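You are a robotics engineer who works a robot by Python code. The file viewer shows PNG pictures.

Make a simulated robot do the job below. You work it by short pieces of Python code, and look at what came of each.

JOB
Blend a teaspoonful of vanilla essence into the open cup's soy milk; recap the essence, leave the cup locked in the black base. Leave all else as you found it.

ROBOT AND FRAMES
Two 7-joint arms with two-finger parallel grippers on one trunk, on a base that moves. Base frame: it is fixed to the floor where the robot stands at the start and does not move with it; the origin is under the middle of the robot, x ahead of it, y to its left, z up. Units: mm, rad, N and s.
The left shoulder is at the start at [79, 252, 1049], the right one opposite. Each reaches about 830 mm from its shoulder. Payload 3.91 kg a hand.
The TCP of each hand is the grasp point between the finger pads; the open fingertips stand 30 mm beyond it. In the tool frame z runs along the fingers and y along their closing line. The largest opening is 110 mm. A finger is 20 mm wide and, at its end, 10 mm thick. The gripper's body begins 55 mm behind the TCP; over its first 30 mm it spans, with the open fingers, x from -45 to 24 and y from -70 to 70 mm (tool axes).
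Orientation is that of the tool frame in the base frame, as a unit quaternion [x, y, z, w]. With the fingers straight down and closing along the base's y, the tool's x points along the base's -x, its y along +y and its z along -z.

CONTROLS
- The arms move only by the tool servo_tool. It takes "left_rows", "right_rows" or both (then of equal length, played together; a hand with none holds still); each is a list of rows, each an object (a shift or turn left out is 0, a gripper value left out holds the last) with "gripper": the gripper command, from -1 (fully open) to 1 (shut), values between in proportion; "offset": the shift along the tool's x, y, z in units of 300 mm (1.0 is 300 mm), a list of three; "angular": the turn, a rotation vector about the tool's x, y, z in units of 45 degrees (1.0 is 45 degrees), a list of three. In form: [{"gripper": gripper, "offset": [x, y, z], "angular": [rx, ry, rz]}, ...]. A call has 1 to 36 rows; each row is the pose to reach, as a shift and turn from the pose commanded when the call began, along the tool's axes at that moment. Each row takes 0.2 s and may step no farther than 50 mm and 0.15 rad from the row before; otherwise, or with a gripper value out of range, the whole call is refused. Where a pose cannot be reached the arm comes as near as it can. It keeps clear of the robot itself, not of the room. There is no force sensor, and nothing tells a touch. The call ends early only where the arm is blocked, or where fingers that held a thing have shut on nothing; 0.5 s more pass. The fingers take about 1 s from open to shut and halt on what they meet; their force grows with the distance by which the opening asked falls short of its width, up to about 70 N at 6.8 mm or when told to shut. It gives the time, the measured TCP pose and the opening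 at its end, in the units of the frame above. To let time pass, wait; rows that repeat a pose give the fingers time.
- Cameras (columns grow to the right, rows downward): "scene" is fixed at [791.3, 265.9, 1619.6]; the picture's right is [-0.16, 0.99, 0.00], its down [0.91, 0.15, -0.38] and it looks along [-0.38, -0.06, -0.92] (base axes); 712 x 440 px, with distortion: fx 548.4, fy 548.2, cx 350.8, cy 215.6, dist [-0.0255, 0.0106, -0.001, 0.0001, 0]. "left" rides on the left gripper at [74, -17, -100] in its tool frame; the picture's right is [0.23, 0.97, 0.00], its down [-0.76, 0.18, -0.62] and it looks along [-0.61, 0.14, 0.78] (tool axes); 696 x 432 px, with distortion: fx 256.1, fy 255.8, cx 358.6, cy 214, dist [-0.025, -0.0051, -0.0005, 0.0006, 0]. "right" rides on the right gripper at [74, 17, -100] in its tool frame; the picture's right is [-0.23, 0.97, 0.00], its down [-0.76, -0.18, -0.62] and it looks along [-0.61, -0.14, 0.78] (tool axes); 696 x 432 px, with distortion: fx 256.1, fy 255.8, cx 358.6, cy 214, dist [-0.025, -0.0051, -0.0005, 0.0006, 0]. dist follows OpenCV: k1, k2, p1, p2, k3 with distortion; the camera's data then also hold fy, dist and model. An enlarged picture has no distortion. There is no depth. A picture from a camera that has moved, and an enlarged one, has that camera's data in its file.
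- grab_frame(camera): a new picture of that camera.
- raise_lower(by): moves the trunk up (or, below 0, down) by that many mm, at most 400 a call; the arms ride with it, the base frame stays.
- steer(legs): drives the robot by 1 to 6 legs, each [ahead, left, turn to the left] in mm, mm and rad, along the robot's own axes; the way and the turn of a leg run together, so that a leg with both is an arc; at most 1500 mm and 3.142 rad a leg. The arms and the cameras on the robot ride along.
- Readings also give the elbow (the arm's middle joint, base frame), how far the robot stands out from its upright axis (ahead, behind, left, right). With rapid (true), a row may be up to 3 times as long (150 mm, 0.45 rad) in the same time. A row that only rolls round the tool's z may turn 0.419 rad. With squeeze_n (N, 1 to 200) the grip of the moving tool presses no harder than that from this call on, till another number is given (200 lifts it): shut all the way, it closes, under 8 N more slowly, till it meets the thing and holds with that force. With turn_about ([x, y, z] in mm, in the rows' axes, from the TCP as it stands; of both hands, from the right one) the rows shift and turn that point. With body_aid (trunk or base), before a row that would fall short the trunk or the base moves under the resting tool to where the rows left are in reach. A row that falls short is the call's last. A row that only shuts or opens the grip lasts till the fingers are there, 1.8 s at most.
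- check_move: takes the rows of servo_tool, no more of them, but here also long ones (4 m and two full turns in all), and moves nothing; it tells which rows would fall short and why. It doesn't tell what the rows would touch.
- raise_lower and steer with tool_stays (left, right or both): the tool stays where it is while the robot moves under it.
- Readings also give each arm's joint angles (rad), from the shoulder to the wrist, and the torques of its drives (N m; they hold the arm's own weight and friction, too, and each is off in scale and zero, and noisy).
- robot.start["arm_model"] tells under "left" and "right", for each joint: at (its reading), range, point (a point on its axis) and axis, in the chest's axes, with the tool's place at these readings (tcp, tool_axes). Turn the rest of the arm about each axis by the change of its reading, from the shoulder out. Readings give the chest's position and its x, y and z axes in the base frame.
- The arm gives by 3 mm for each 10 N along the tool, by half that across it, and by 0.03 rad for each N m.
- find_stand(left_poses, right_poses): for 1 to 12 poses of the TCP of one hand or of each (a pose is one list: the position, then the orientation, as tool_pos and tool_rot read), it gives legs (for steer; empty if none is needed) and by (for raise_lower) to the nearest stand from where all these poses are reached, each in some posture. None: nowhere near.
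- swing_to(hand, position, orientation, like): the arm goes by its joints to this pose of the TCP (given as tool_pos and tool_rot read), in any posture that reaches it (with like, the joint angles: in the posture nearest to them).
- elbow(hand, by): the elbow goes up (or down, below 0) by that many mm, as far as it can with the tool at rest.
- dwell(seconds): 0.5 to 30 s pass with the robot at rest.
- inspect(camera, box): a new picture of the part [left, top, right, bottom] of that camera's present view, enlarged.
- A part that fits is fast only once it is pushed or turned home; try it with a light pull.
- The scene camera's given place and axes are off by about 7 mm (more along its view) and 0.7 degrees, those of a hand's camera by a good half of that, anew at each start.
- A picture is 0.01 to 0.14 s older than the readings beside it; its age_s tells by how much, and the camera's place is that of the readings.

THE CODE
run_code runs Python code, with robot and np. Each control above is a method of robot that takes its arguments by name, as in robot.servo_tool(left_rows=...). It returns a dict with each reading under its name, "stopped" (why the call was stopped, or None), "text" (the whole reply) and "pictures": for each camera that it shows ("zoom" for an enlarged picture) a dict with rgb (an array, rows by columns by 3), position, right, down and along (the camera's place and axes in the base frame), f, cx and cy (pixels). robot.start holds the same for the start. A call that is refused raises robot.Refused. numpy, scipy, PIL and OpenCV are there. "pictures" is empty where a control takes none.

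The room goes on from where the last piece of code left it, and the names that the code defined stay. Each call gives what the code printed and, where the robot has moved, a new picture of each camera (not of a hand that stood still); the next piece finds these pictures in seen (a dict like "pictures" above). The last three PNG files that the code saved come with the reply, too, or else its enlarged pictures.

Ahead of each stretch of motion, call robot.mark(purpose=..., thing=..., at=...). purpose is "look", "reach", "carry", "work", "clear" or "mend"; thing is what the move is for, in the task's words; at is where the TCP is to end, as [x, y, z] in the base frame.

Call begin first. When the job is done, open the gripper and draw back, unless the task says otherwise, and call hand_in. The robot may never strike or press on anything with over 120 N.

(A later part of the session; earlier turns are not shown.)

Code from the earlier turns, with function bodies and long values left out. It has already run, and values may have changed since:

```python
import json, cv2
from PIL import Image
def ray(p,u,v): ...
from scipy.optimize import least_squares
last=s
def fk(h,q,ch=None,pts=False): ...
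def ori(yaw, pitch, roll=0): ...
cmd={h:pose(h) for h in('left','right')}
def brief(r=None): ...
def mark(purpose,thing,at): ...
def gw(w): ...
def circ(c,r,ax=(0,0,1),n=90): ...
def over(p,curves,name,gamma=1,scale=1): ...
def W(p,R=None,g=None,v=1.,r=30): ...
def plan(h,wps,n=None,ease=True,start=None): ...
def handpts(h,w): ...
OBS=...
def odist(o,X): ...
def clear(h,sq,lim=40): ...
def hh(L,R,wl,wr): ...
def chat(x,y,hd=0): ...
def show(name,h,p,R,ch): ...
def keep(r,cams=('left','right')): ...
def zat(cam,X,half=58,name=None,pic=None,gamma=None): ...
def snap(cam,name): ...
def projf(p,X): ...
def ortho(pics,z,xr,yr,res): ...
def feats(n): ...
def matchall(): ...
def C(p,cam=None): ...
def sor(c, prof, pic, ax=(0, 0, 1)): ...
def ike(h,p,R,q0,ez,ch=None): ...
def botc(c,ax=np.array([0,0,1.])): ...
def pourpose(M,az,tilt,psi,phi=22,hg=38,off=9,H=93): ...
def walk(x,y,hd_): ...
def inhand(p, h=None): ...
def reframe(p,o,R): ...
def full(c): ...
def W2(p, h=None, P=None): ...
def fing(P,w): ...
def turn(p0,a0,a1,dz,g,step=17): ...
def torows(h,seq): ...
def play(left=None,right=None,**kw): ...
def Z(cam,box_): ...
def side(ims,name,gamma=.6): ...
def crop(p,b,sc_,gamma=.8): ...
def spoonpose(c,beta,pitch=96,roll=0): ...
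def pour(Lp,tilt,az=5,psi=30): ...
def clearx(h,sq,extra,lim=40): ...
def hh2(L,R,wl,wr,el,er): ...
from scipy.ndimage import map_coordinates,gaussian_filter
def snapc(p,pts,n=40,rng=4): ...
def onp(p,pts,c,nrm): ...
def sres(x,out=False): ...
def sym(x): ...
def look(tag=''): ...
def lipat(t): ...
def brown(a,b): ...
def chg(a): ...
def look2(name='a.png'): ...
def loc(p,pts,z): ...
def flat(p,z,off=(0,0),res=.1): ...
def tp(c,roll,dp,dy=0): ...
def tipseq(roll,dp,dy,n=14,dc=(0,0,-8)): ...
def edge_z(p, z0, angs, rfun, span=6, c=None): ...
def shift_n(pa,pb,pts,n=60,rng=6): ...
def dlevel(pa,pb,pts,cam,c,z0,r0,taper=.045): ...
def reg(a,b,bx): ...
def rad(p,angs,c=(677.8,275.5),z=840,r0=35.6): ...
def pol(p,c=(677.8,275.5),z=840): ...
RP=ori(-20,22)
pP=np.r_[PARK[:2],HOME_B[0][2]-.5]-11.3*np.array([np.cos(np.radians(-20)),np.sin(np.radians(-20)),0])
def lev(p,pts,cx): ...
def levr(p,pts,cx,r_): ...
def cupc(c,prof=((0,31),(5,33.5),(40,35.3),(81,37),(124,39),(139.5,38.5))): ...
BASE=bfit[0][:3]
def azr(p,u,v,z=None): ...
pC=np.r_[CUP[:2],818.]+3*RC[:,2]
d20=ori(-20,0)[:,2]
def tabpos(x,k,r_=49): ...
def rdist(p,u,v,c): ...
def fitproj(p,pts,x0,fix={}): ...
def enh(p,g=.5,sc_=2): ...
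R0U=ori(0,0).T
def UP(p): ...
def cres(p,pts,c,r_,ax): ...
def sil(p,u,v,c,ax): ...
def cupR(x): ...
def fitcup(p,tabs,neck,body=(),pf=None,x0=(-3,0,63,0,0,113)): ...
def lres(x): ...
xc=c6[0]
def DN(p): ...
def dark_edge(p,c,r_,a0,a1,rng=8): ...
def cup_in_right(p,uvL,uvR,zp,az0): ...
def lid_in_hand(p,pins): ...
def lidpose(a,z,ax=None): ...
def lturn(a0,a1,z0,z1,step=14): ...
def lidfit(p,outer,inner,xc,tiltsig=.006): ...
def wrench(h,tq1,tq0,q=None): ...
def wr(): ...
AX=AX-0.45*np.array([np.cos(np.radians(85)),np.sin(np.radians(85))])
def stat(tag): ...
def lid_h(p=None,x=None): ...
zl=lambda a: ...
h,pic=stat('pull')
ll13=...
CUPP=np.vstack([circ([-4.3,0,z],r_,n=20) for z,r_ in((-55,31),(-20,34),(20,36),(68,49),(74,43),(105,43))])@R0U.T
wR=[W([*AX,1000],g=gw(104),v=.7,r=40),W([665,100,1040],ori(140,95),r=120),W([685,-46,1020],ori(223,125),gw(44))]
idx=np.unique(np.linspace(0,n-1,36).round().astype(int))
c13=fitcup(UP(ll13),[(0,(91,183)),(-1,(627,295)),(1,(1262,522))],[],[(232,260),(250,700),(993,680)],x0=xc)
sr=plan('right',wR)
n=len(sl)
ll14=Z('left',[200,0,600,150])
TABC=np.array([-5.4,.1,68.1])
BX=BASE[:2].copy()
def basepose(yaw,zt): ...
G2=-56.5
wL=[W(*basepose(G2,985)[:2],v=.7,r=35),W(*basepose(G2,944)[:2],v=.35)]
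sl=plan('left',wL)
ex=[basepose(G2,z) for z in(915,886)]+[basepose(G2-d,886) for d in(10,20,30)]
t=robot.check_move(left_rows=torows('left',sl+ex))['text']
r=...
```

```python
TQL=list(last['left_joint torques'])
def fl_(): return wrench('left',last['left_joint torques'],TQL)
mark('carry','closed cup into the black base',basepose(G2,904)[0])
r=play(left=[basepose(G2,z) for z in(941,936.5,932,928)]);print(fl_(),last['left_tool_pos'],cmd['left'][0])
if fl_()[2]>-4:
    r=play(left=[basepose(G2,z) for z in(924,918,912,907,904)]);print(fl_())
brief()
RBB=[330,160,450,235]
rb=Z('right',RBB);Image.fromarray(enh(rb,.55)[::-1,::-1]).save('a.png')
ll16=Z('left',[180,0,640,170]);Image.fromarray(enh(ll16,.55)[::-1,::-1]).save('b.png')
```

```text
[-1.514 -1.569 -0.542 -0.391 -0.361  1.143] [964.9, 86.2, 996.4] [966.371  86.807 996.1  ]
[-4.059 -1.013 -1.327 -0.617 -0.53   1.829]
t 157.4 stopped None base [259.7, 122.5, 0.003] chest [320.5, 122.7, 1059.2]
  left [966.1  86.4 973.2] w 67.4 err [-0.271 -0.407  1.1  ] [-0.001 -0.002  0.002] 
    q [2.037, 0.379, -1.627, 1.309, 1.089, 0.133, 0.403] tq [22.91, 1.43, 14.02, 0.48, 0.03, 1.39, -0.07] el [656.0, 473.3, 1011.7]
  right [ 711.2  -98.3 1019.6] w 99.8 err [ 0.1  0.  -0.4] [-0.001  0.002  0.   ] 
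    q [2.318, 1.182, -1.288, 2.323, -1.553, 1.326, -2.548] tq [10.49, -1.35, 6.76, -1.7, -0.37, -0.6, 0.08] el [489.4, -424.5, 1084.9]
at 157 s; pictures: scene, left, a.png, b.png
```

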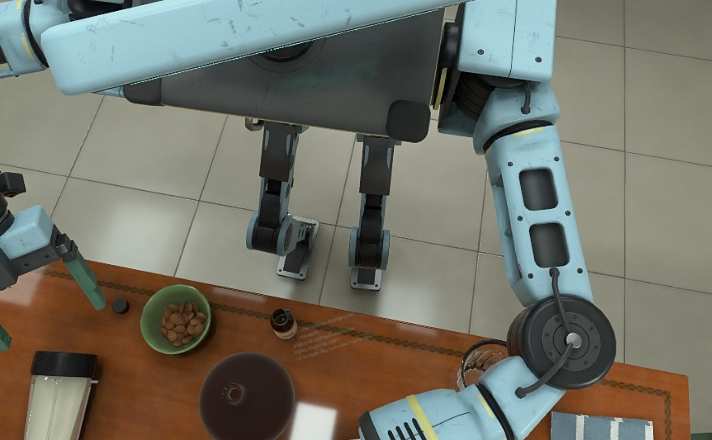

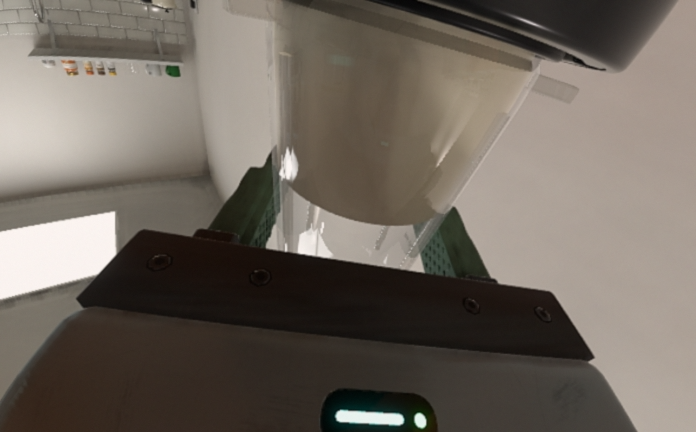

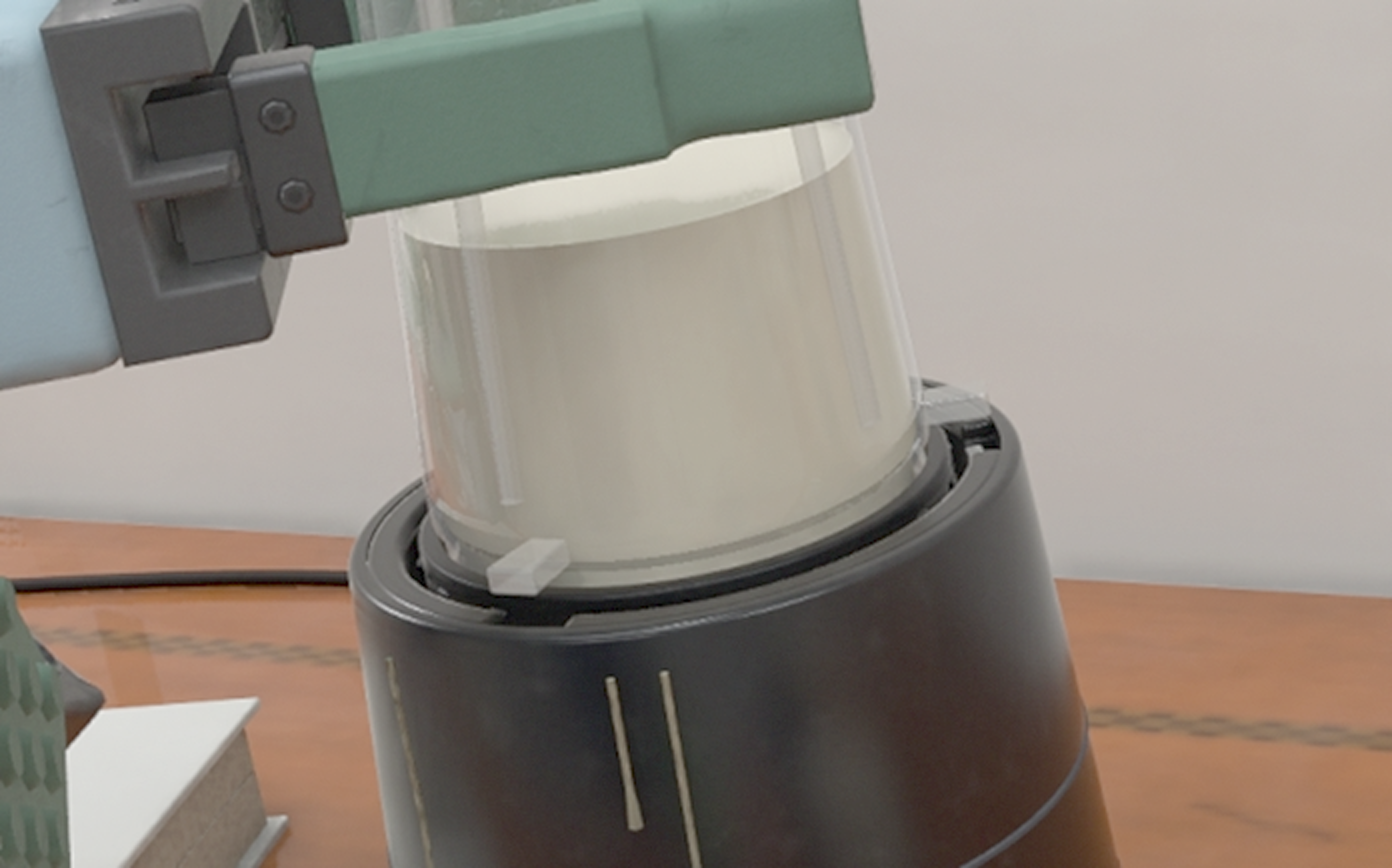

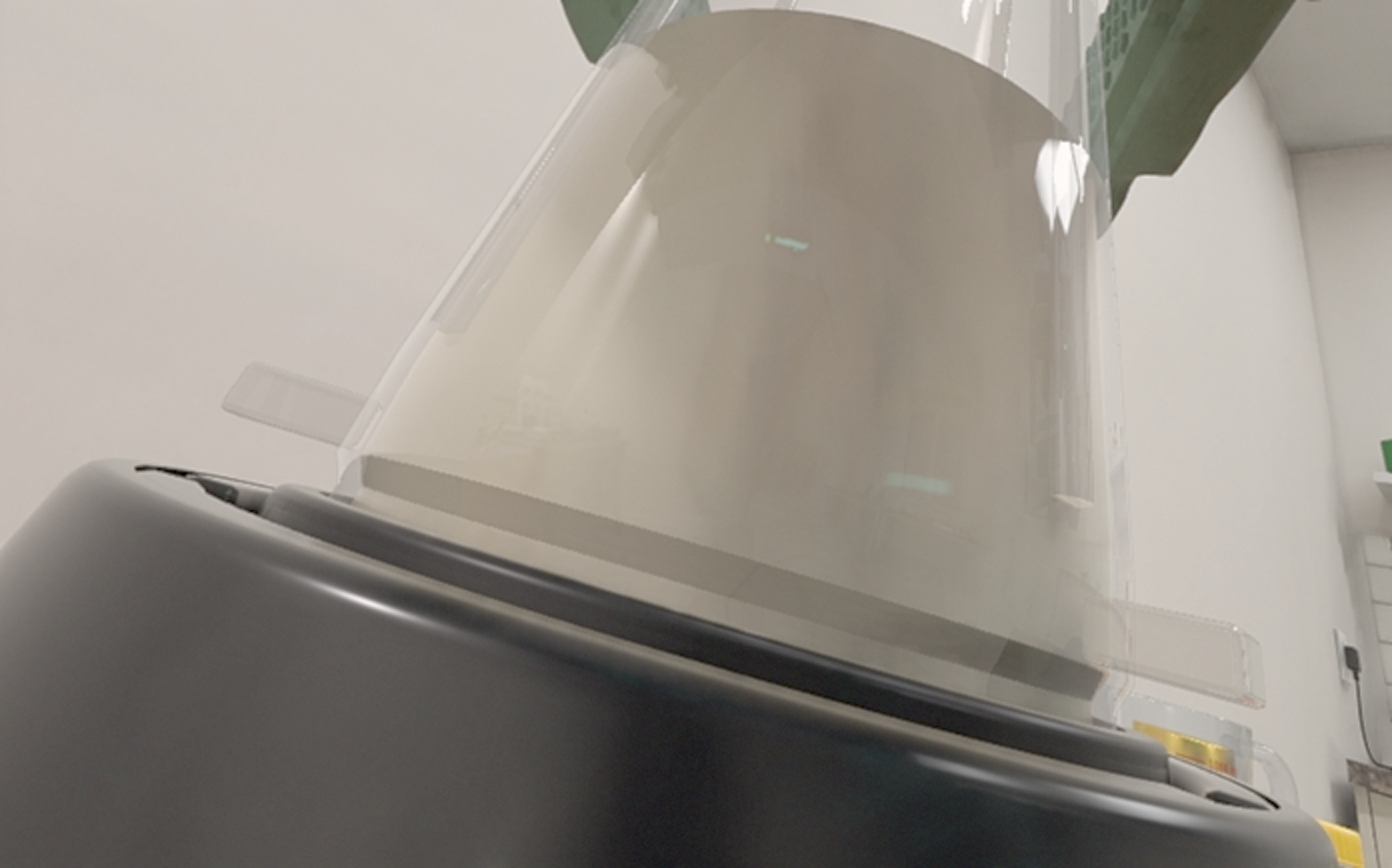

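```python
print('base side',sil(UP(ll16),695-45/2,433-497/2,TABC,np.array([0,0,1.])))
TQL=list(last['left_joint torques'])
def fz_():
    p,R,P,Ax=fk('left',last['left_joint angles'],None,True);j=np.cross(Ax,(p-P)/1000)[:,2];d=np.array(last['left_joint torques'])-TQL;return round(float(j[:4]@d[:4]/(j[:4]@j[:4])),1)
def bl_look():
    rb=Z('right',RBB);Image.fromarray(enh(rb,.55)[::-1,::-1]).save('a.png')
    lp=Z('left',[180,0,640,170]);Image.fromarray(enh(lp,.55)[::-1,::-1]).save('b.png');return rb,lp
mark('work','cup into the black base',basepose(G2,882)[0])
r=play(left=[basepose(G2+.4,z) for z in(901,897,893,889,885,882)]);brief();print(fz_())
v1=bl_look()
```

```text
base side (np.float64(54.0564787547111), np.float64(9.61271781126103))
t 158.9 stopped None base [259.7, 122.5, 0.003] chest [318.8, 122.7, 1060.0]
  left [964.7  85.8 966.5] w 67.4 err [-1.702 -1.029 16.4  ] [-0.015  0.013 -0.004] 
    q [2.019, 0.375, -1.621, 1.3, 1.087, 0.141, 0.41] tq [9.04, 0.6, -1.09, 0.39, -0.69, -1.42, -0.79] el [652.1, 472.6, 1005.0]
  right [ 709.8  -98.8 1020.7] w 99.8 err [-1.3 -0.5  0.7] [0. 0. 0.] 
    q [2.318, 1.182, -1.288, 2.323, -1.553, 1.325, -2.548] tq [10.04, -1.2, 6.76, -1.64, -0.39, -0.57, 0.06] el [489.4, -424.5, 1084.9]
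-25.1
at 159 s; pictures: scene, left, a.png, b.png
```

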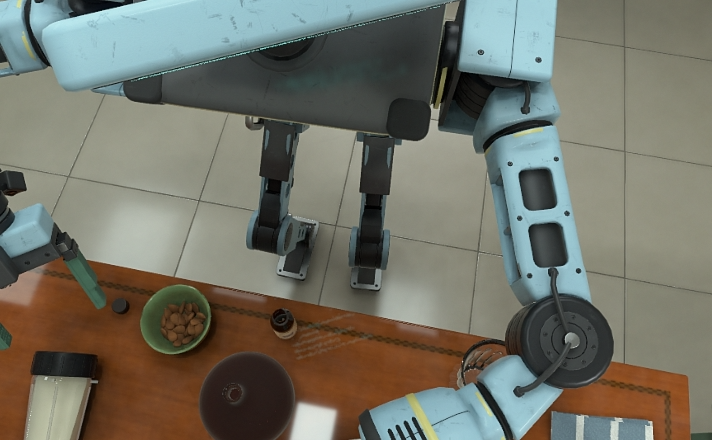

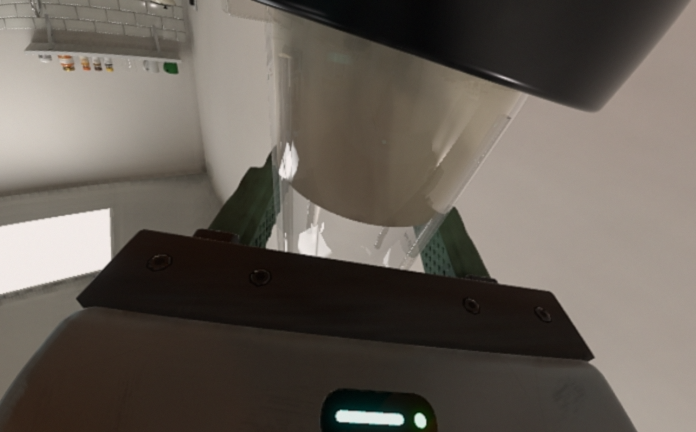

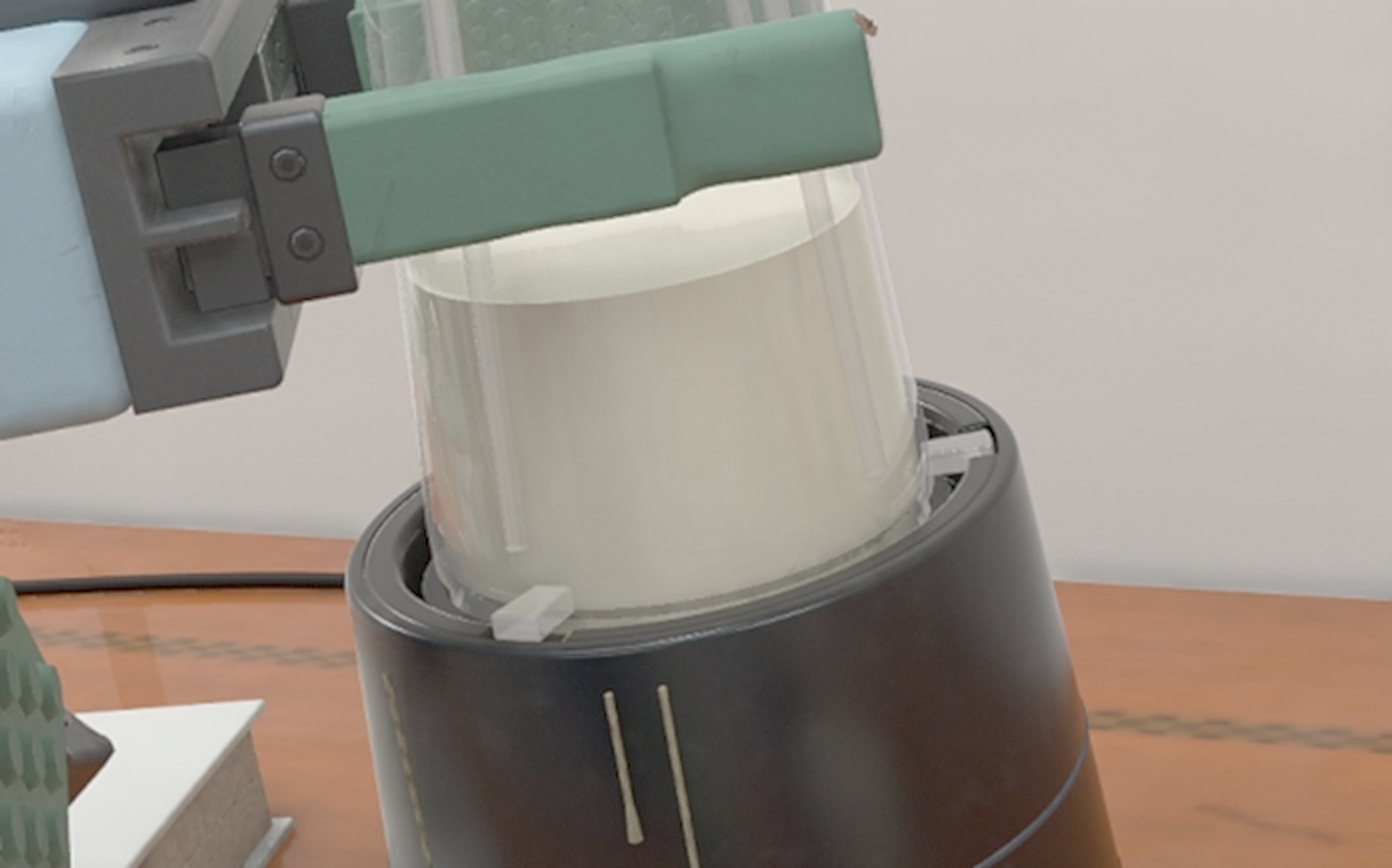

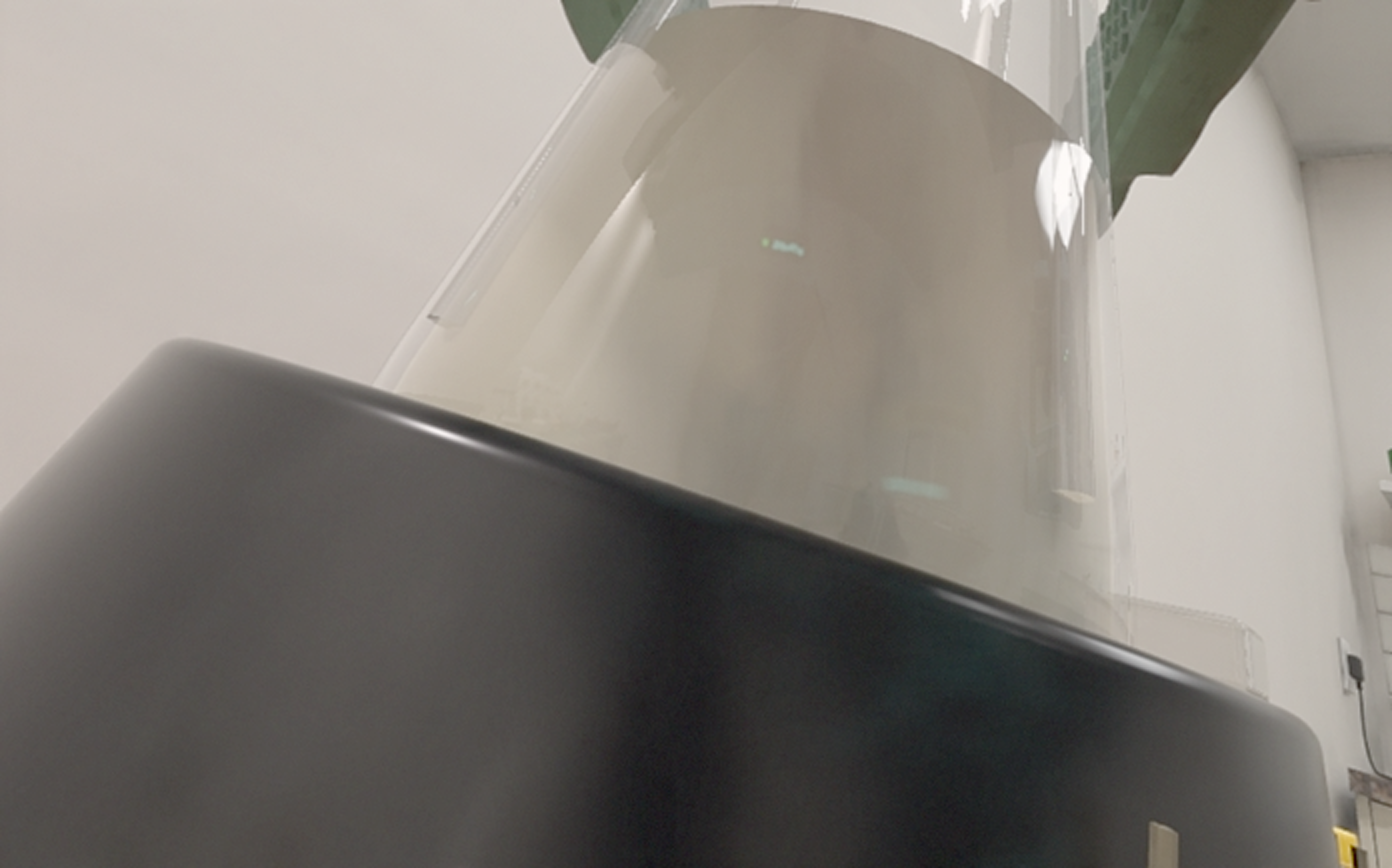

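```python
mark('mend','cup into the black base',basepose(G2,901)[0])
sq=[basepose(G2+.4,z) for z in(888,895,900)];BX=BX+1.6*np.array([np.cos(np.radians(20)),np.sin(np.radians(20))])
r=play(left=sq+[basepose(G2+.4,z) for z in(901,899,896,893)]);brief();print(fz_())
v2=bl_look()
```

```text
t 160.4 stopped None base [259.7, 122.5, 0.003] chest [320.7, 124.2, 1059.6]
  left [967.9  86.8 967.3] w 67.4 err [-0.006 -0.576  6.2  ] [-0.007  0.01  -0.001] 
    q [2.026, 0.375, -1.627, 1.299, 1.079, 0.138, 0.417] tq [18.63, 0.59, 7.99, 1.02, -0.24, 0.52, -0.38] el [655.4, 472.4, 1008.3]
  right [ 710.4  -98.5 1019.8] w 99.8 err [-0.7 -0.2 -0.2] [0. 0. 0.] 
    q [2.318, 1.182, -1.288, 2.323, -1.553, 1.326, -2.548] tq [10.32, -2.0, 6.62, -1.94, -0.37, -0.54, 0.02] el [489.4, -424.5, 1084.9]
-8.7
at 160 s; pictures: scene, left, a.png, b.png
```

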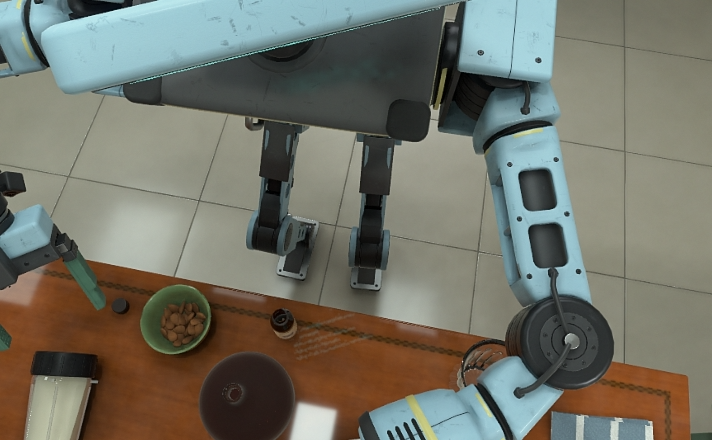

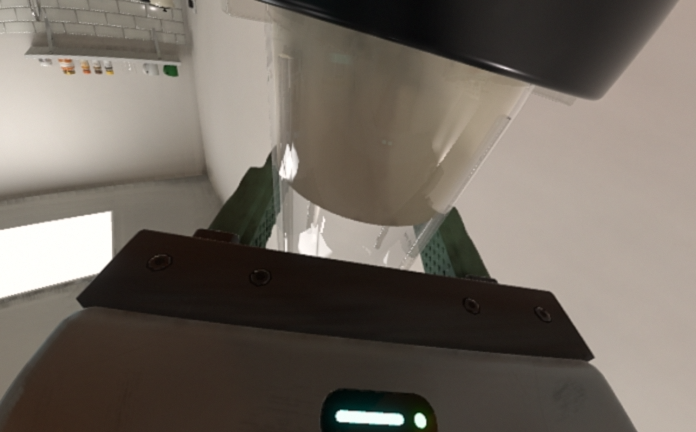

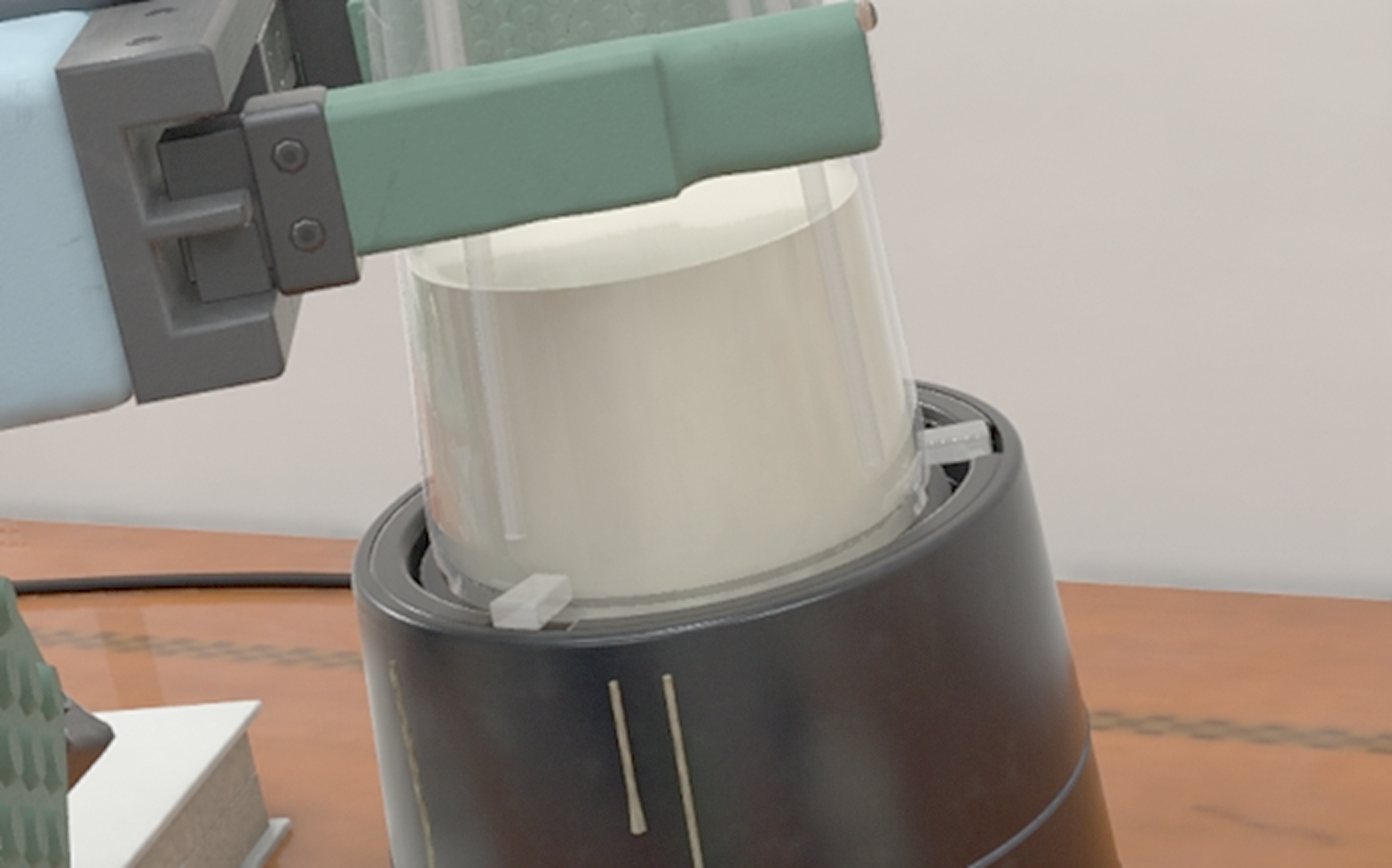

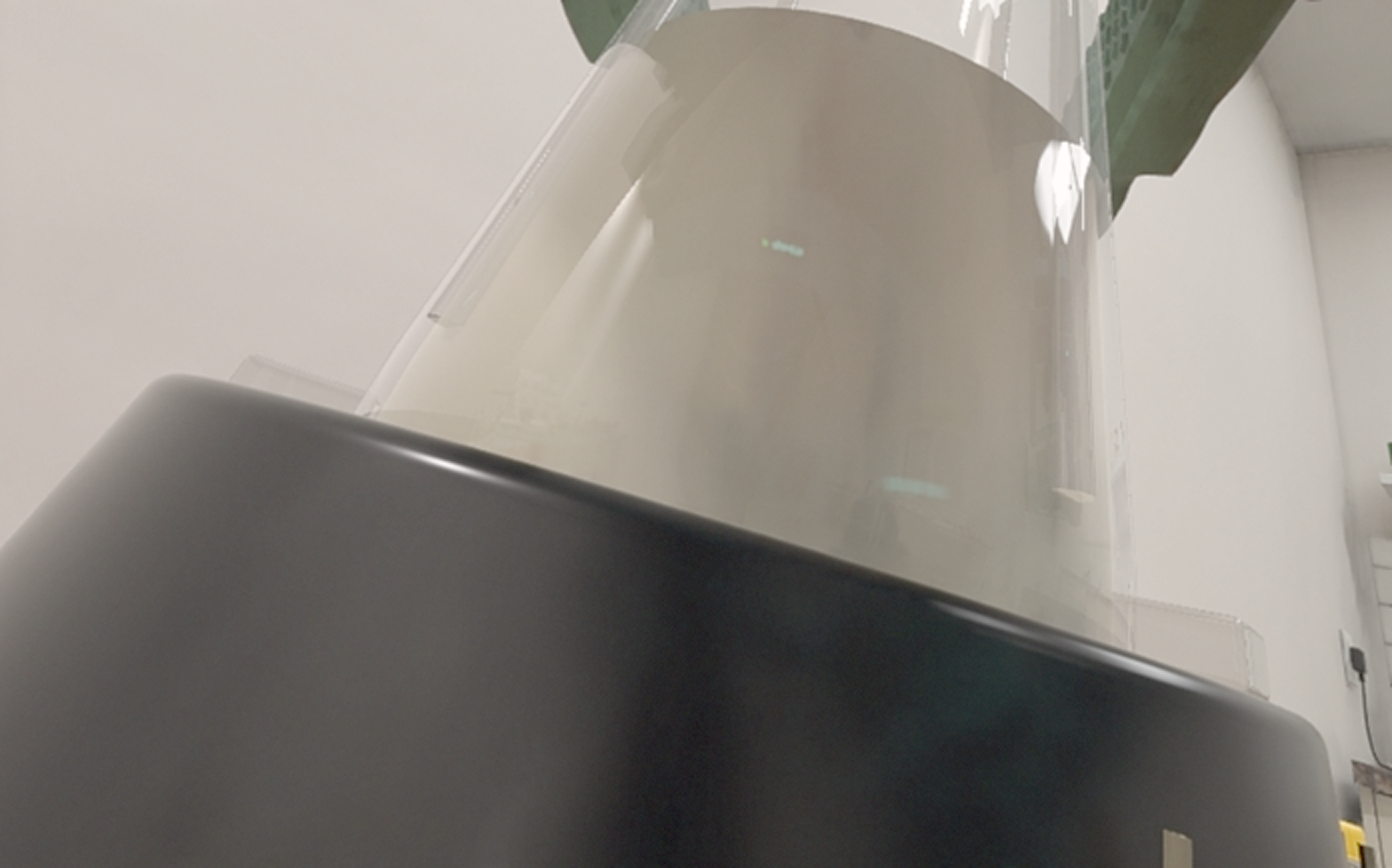

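```python
ez=np.array([0,0,1.])
def R180(p,u,v): h,w=p['rgb'].shape[:2];return (w-.75-u/2,h-.75-v/2)
def ssil(p,uv,c):
    o,d=ray(p,*uv);n_=np.cross(d,ez);n_/=np.linalg.norm(n_);return (np.r_[c[:2],0]-o*[1,1,0])@n_
rb_,lp=v2;q=UP(lp)
for R_ in(52.6,53,53.4):
    f=least_squares(lambda x:[abs(ssil(q,R180(lp,*uv),x))-R_ for uv in((100,432),(30,511),(1331,790),(1339,860))],TABC[:2]);print(R_,f.x-TABC[:2],f.fun)
q=C(rb_)
print('base',[round(ssil(q,R180(rb_,*uv),BX),2) for uv in((358,630),(1032,490),(390,810),(1072,650))],'cup',[round(ssil(q,R180(rb_,*uv),BX),2) for uv in((415,440),(912,360),(400,310),(882,250))])
zz=Z('right',[392,188,424,208]);zy=Z('right',[356,190,388,210]);Image.fromarray(np.hstack([enh(x,.5,1)[::-1,::-1] for x in(zz,zy)])).save('a.png')
Image.fromarray(np.vstack([np.hstack([cv2.resize(enh(x,.5)[::-1,::-1][b[1]:b[3],b[0]:b[2]],None,fx=3,fy=3,interpolation=cv2.INTER_CUBIC) for b in([430,520,630,660],[860,370,1060,510])]) for x in(rb,rb_)])).save('b.png')
```

```text
52.6 [-1.531 -0.619] [-0.161  0.161  0.009 -0.01 ]
53 [-0.835 -0.735] [-0.163  0.162  0.009 -0.01 ]
53.4 [-0.139 -0.851] [-0.164  0.164  0.009 -0.01 ]
base [np.float64(53.58), np.float64(-53.98), np.float64(54.93), np.float64(-56.45)] cup [np.float64(39.09), np.float64(-38.47), np.float64(37.18), np.float64(-36.64)]
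at 160 s; pictures: a.png, b.png
```

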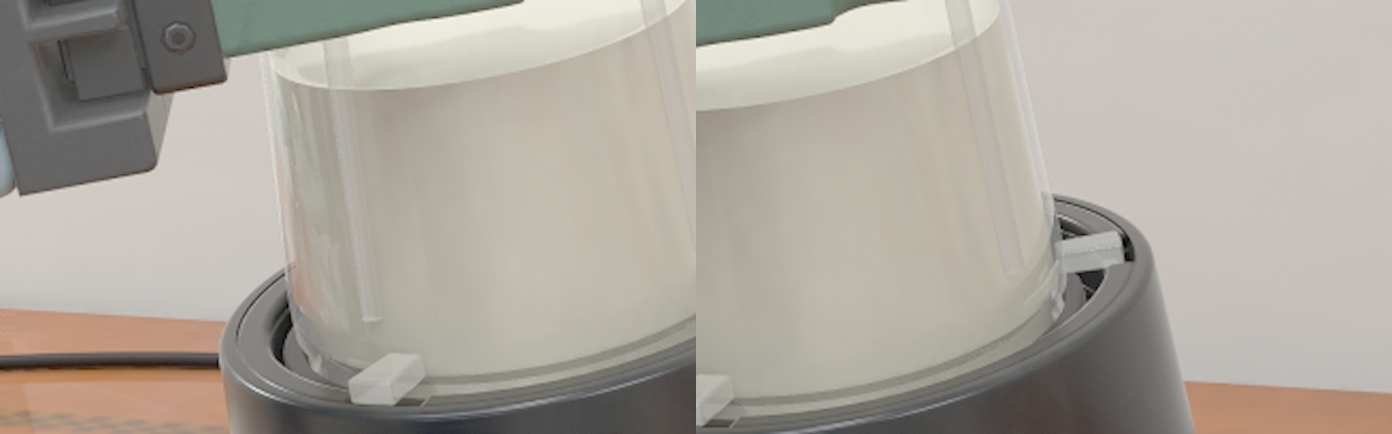

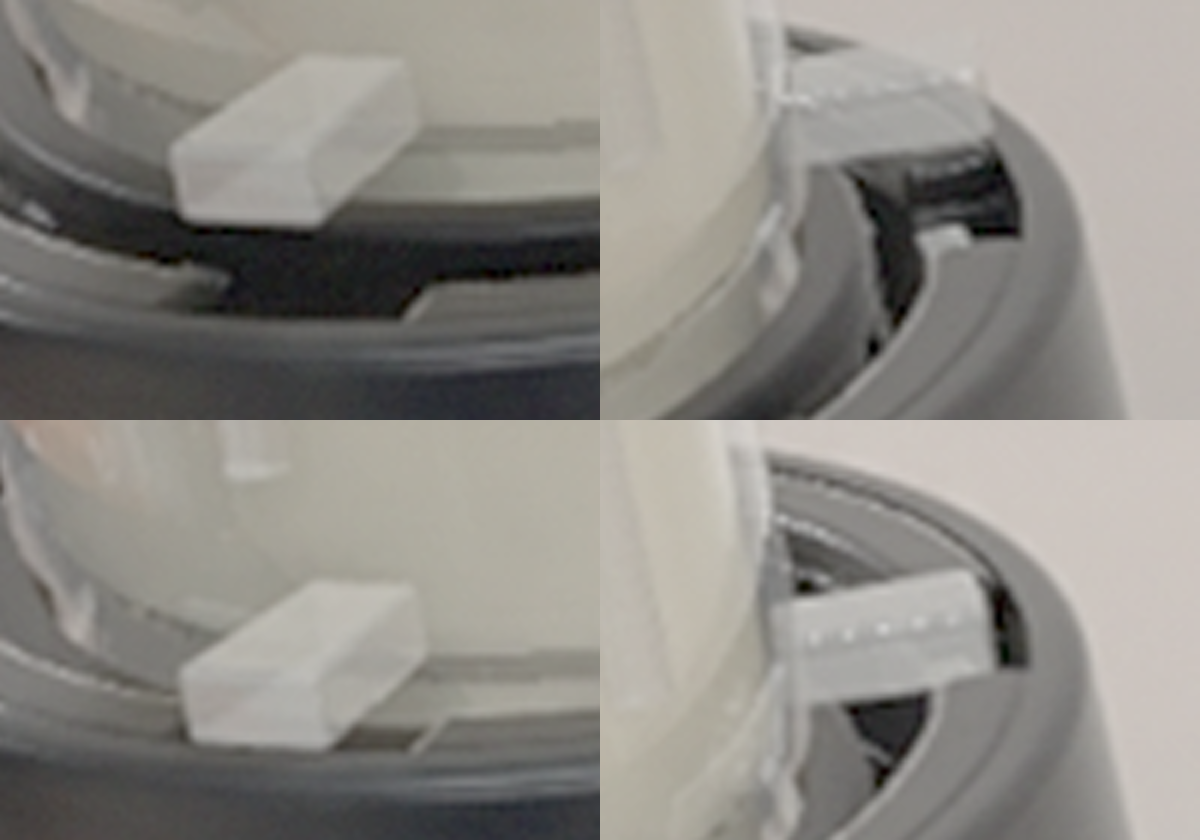

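```python
sq=[basepose(G2+.4,898),basepose(G2+.8,901)];BX=BX+[.9,0];G3=G2+3.1
mark('mend','cup into the black base',basepose(G3,892)[0])
r=play(left=sq+[basepose(G3,z) for z in(901,899,896,892)]);brief();print(fz_())
v3=bl_look()
```

```text
t 162.0 stopped None base [259.7, 122.5, 0.003] chest [320.4, 123.9, 1059.6]
  left [968.4  87.  967. ] w 67.4 err [-0.611 -0.527  6.9  ] [ 0.013 -0.015 -0.006] 
    q [1.909, 0.375, -1.438, 1.326, 1.044, 0.01, 0.284] tq [17.43, 1.85, 8.2, 0.73, 0.19, 0.09, 0.45] el [648.5, 475.0, 979.1]
  right [ 710.3  -98.7 1019.8] w 99.8 err [-0.8 -0.4 -0.2] [0. 0. 0.] 
    q [2.318, 1.18, -1.288, 2.323, -1.553, 1.326, -2.548] tq [10.22, -0.77, 6.44, -1.61, -0.37, -0.6, 0.03] el [489.4, -424.5, 1084.9]
-9.6
at 162 s; pictures: scene, left, a.png, b.png
```

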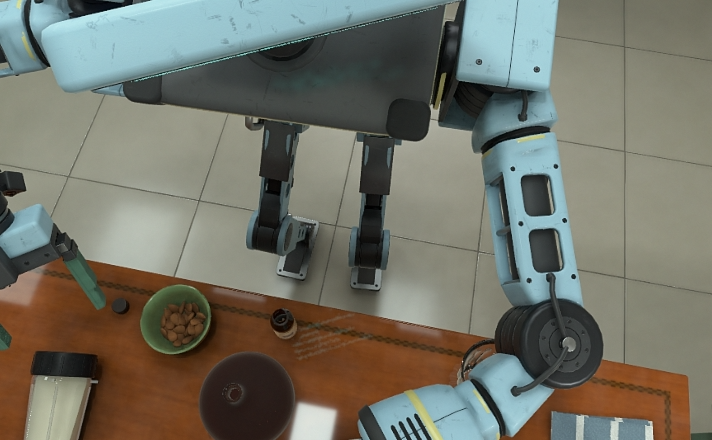

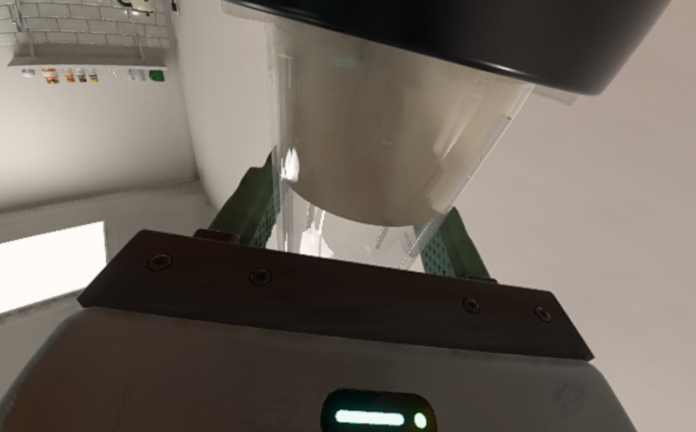

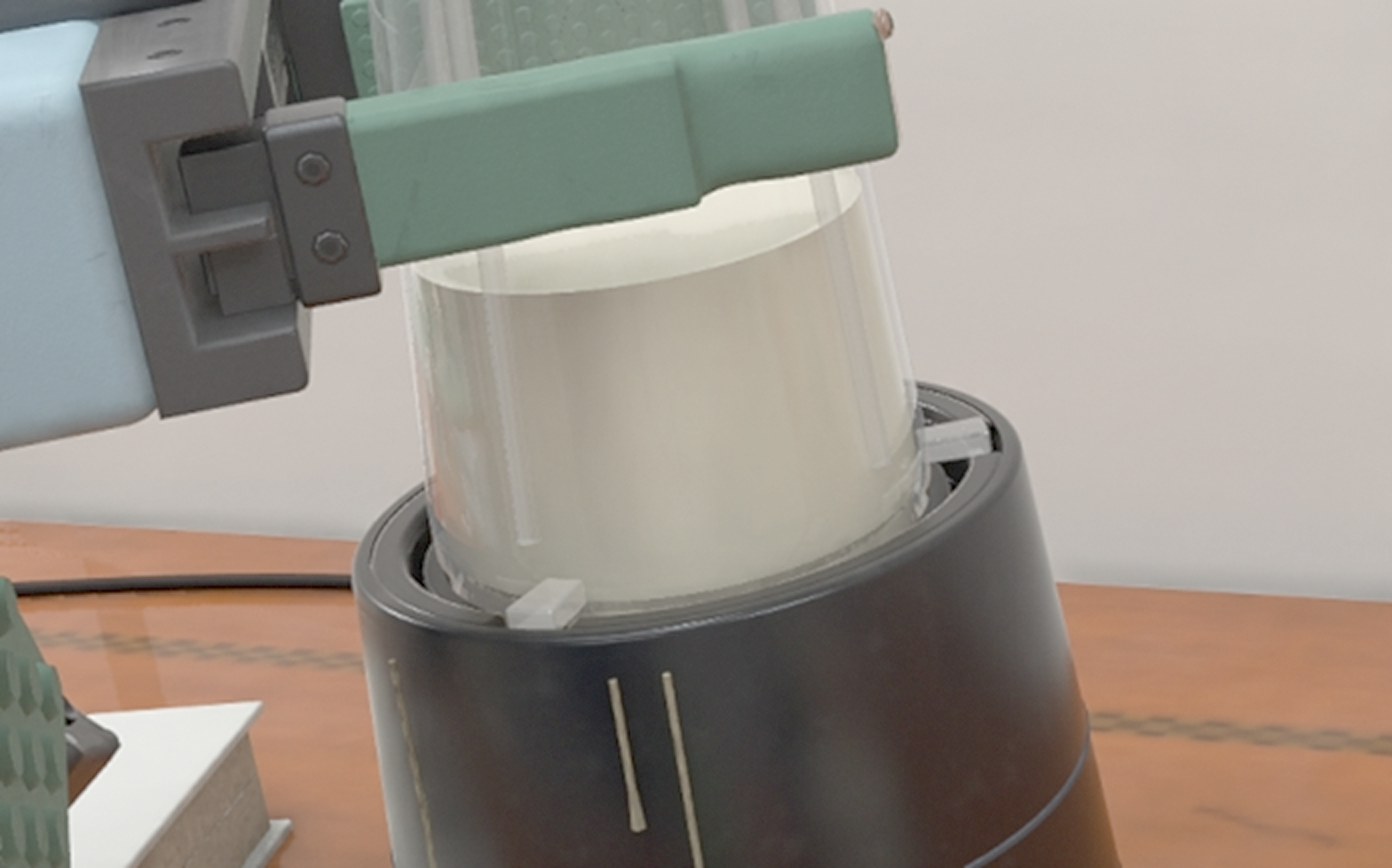

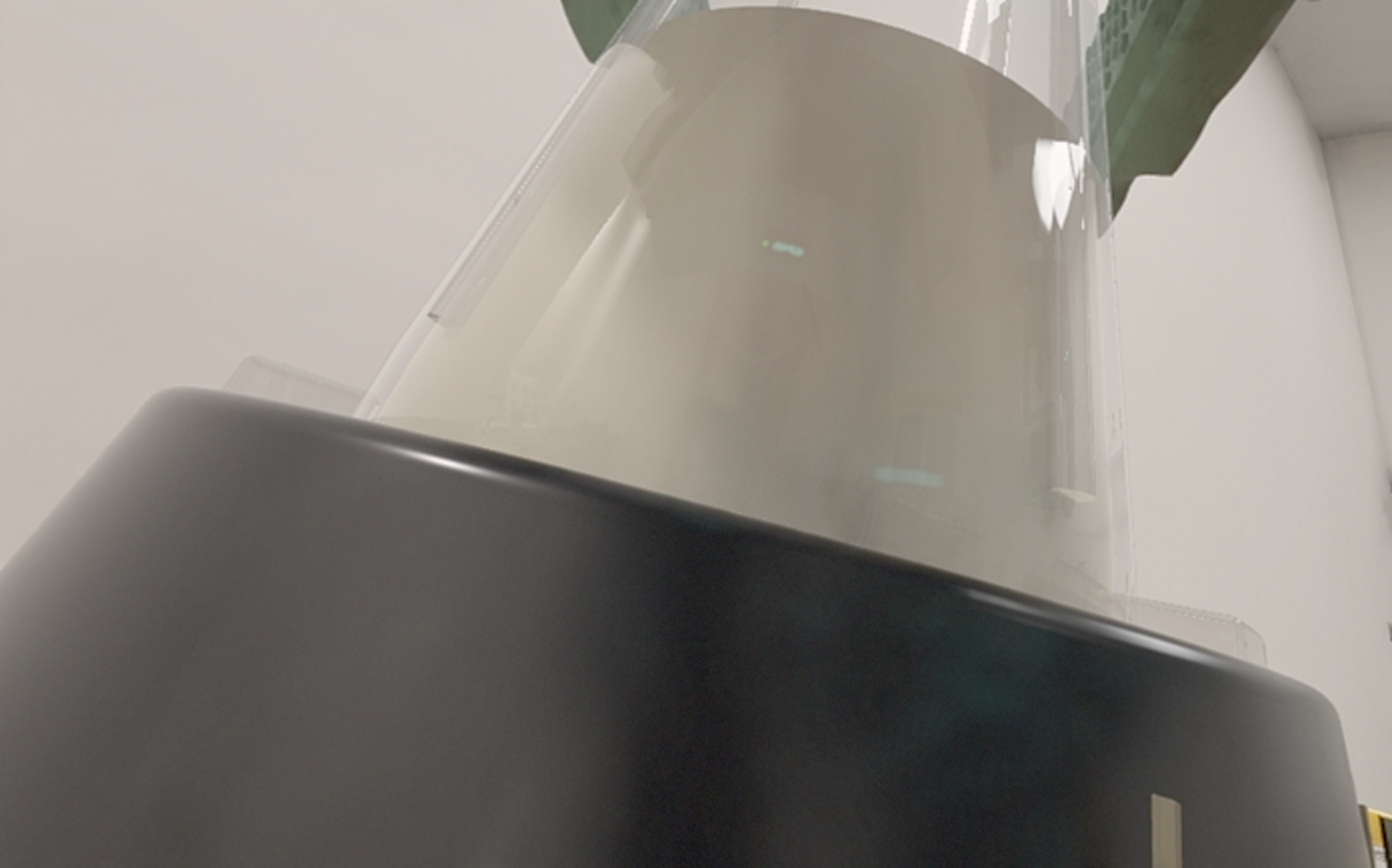

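```python
def edges_lr(p,rows_):
    im=gaussian_filter(p['rgb'].astype(float).mean(2)[::-1,::-1]**.6,.8);o=[]
    for v,u0,u1 in rows_:
        y=im[v//2,u0//2:u1//2];g=abs(np.gradient(y));k=g.argmax();w=g[max(0,k-2):k+3];o.append((2*(u0//2+(w*np.arange(max(0,k-2),max(0,k-2)+len(w))).sum()/w.sum())+.5,v+.5))
    return o
for nm,(a_,lp) in(('v1',v1),('v2',v2),('v3',v3)):
    q=UP(lp);pts=edges_lr(lp,[(420,40,170),(490,0,110),(770,1290,1390),(860,1290,1390)]);o=[]
    for uv in pts: o.append(sil(q,*R180(lp,*uv),TABC,ez))
    o=np.array(o);L=np.polyval(np.polyfit(o[:2,1],o[:2,0],1),4);R_=np.polyval(np.polyfit(o[2:,1],o[2:,0],1),4)
    q=C(a_);pb=edges_lr(a_,[(620,330,390),(470,1000,1060)]);b=[ssil(q,R180(a_,*uv),BX) for uv in pb]
    print(nm,np.round(o,1).tolist(),'L,R',round(L,2),round(R_,2),'base toward 34deg',round((L-R_)/2,2),'| right cam base',np.round(b,2))
print('tabs in left cam',[sil(UP(v3[1]),*R180(v3[1],*uv),TABC,ez) for uv in((238,368),(1264,650),(385,378),(1128,560))])
Image.fromarray(np.vstack([np.hstack([cv2.resize(enh(x[0],.5)[::-1,::-1][b[1]:b[3],b[0]:b[2]],None,fx=2.5,fy=2.5,interpolation=cv2.INTER_CUBIC) for b in([330,520,630,660],[860,370,1060,510])]) for x in(v1,v2,v3)])).save('b.png')
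```

```text
v1 [[55.0, 5.2], [55.4, 9.5], [53.9, 3.9], [53.5, 8.3]] L,R 54.91 53.85 base toward 34deg 0.53 | right cam base [ 51.42 -52.61]
v2 [[53.6, 4.8], [54.0, 9.2], [54.1, 3.8], [53.9, 8.1]] L,R 53.5 54.13 base toward 34deg -0.31 | right cam base [ 53.75 -53.16]
v3 [[52.9, 4.6], [53.1, 9.0], [54.0, 3.9], [55.3, 7.7]] L,R 52.85 54.03 base toward 34deg -0.59 | right cam base [ 53.7  -53.17]
tabs in left cam [(np.float64(49.163854585143426), np.float64(-0.3849293201477039)), (np.float64(49.26995138053218), np.float64(-1.7259493726979205)), (np.float64(38.87052971606373), np.float64(-3.3985946350602045)), (np.float64(38.870721816431505), np.float64(-6.208491060238759))]
at 162 s; pictures: b.png
```

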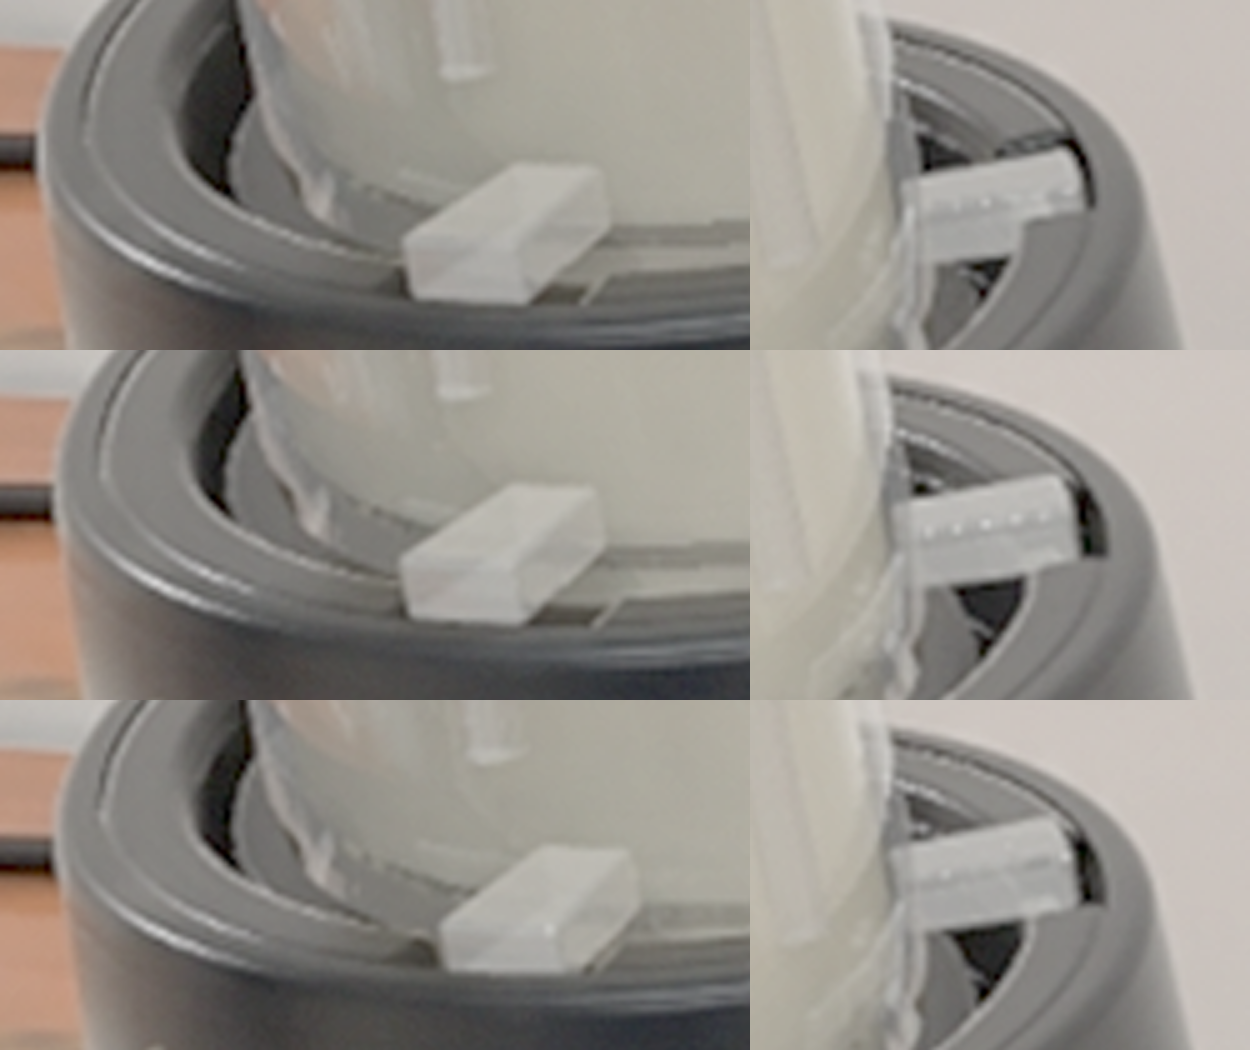

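```python
sq=[basepose(G3,897),basepose(G3,900.5)];BX=BX+[-.45,-1.15];G3=G2+2.0
mark('mend','cup into the black base',basepose(G3,892)[0])
r=play(left=sq+[basepose(G3,z) for z in(901,899,896,892)]);brief();print(fz_())
v4=bl_look()
```

```text
t 163.5 stopped None base [259.7, 122.5, 0.003] chest [320.6, 124.2, 1059.6]
  left [968.2  86.9 963.7] w 67.4 err [-0.278  0.586  3.6  ] [-0.006 -0.005 -0.001] 
    q [1.937, 0.372, -1.492, 1.312, 1.065, 0.058, 0.314] tq [20.03, 0.43, 10.0, 1.43, -0.11, 0.57, 0.08] el [652.6, 466.8, 985.3]
  right [ 710.5  -98.5 1019.9] w 99.8 err [-0.6 -0.2 -0.1] [0. 0. 0.] 
    q [2.318, 1.18, -1.288, 2.323, -1.553, 1.326, -2.548] tq [10.17, -1.37, 6.35, -1.54, -0.41, -0.6, 0.06] el [489.4, -424.5, 1084.9]
-5.6
at 164 s; pictures: scene, left, a.png, b.png
```

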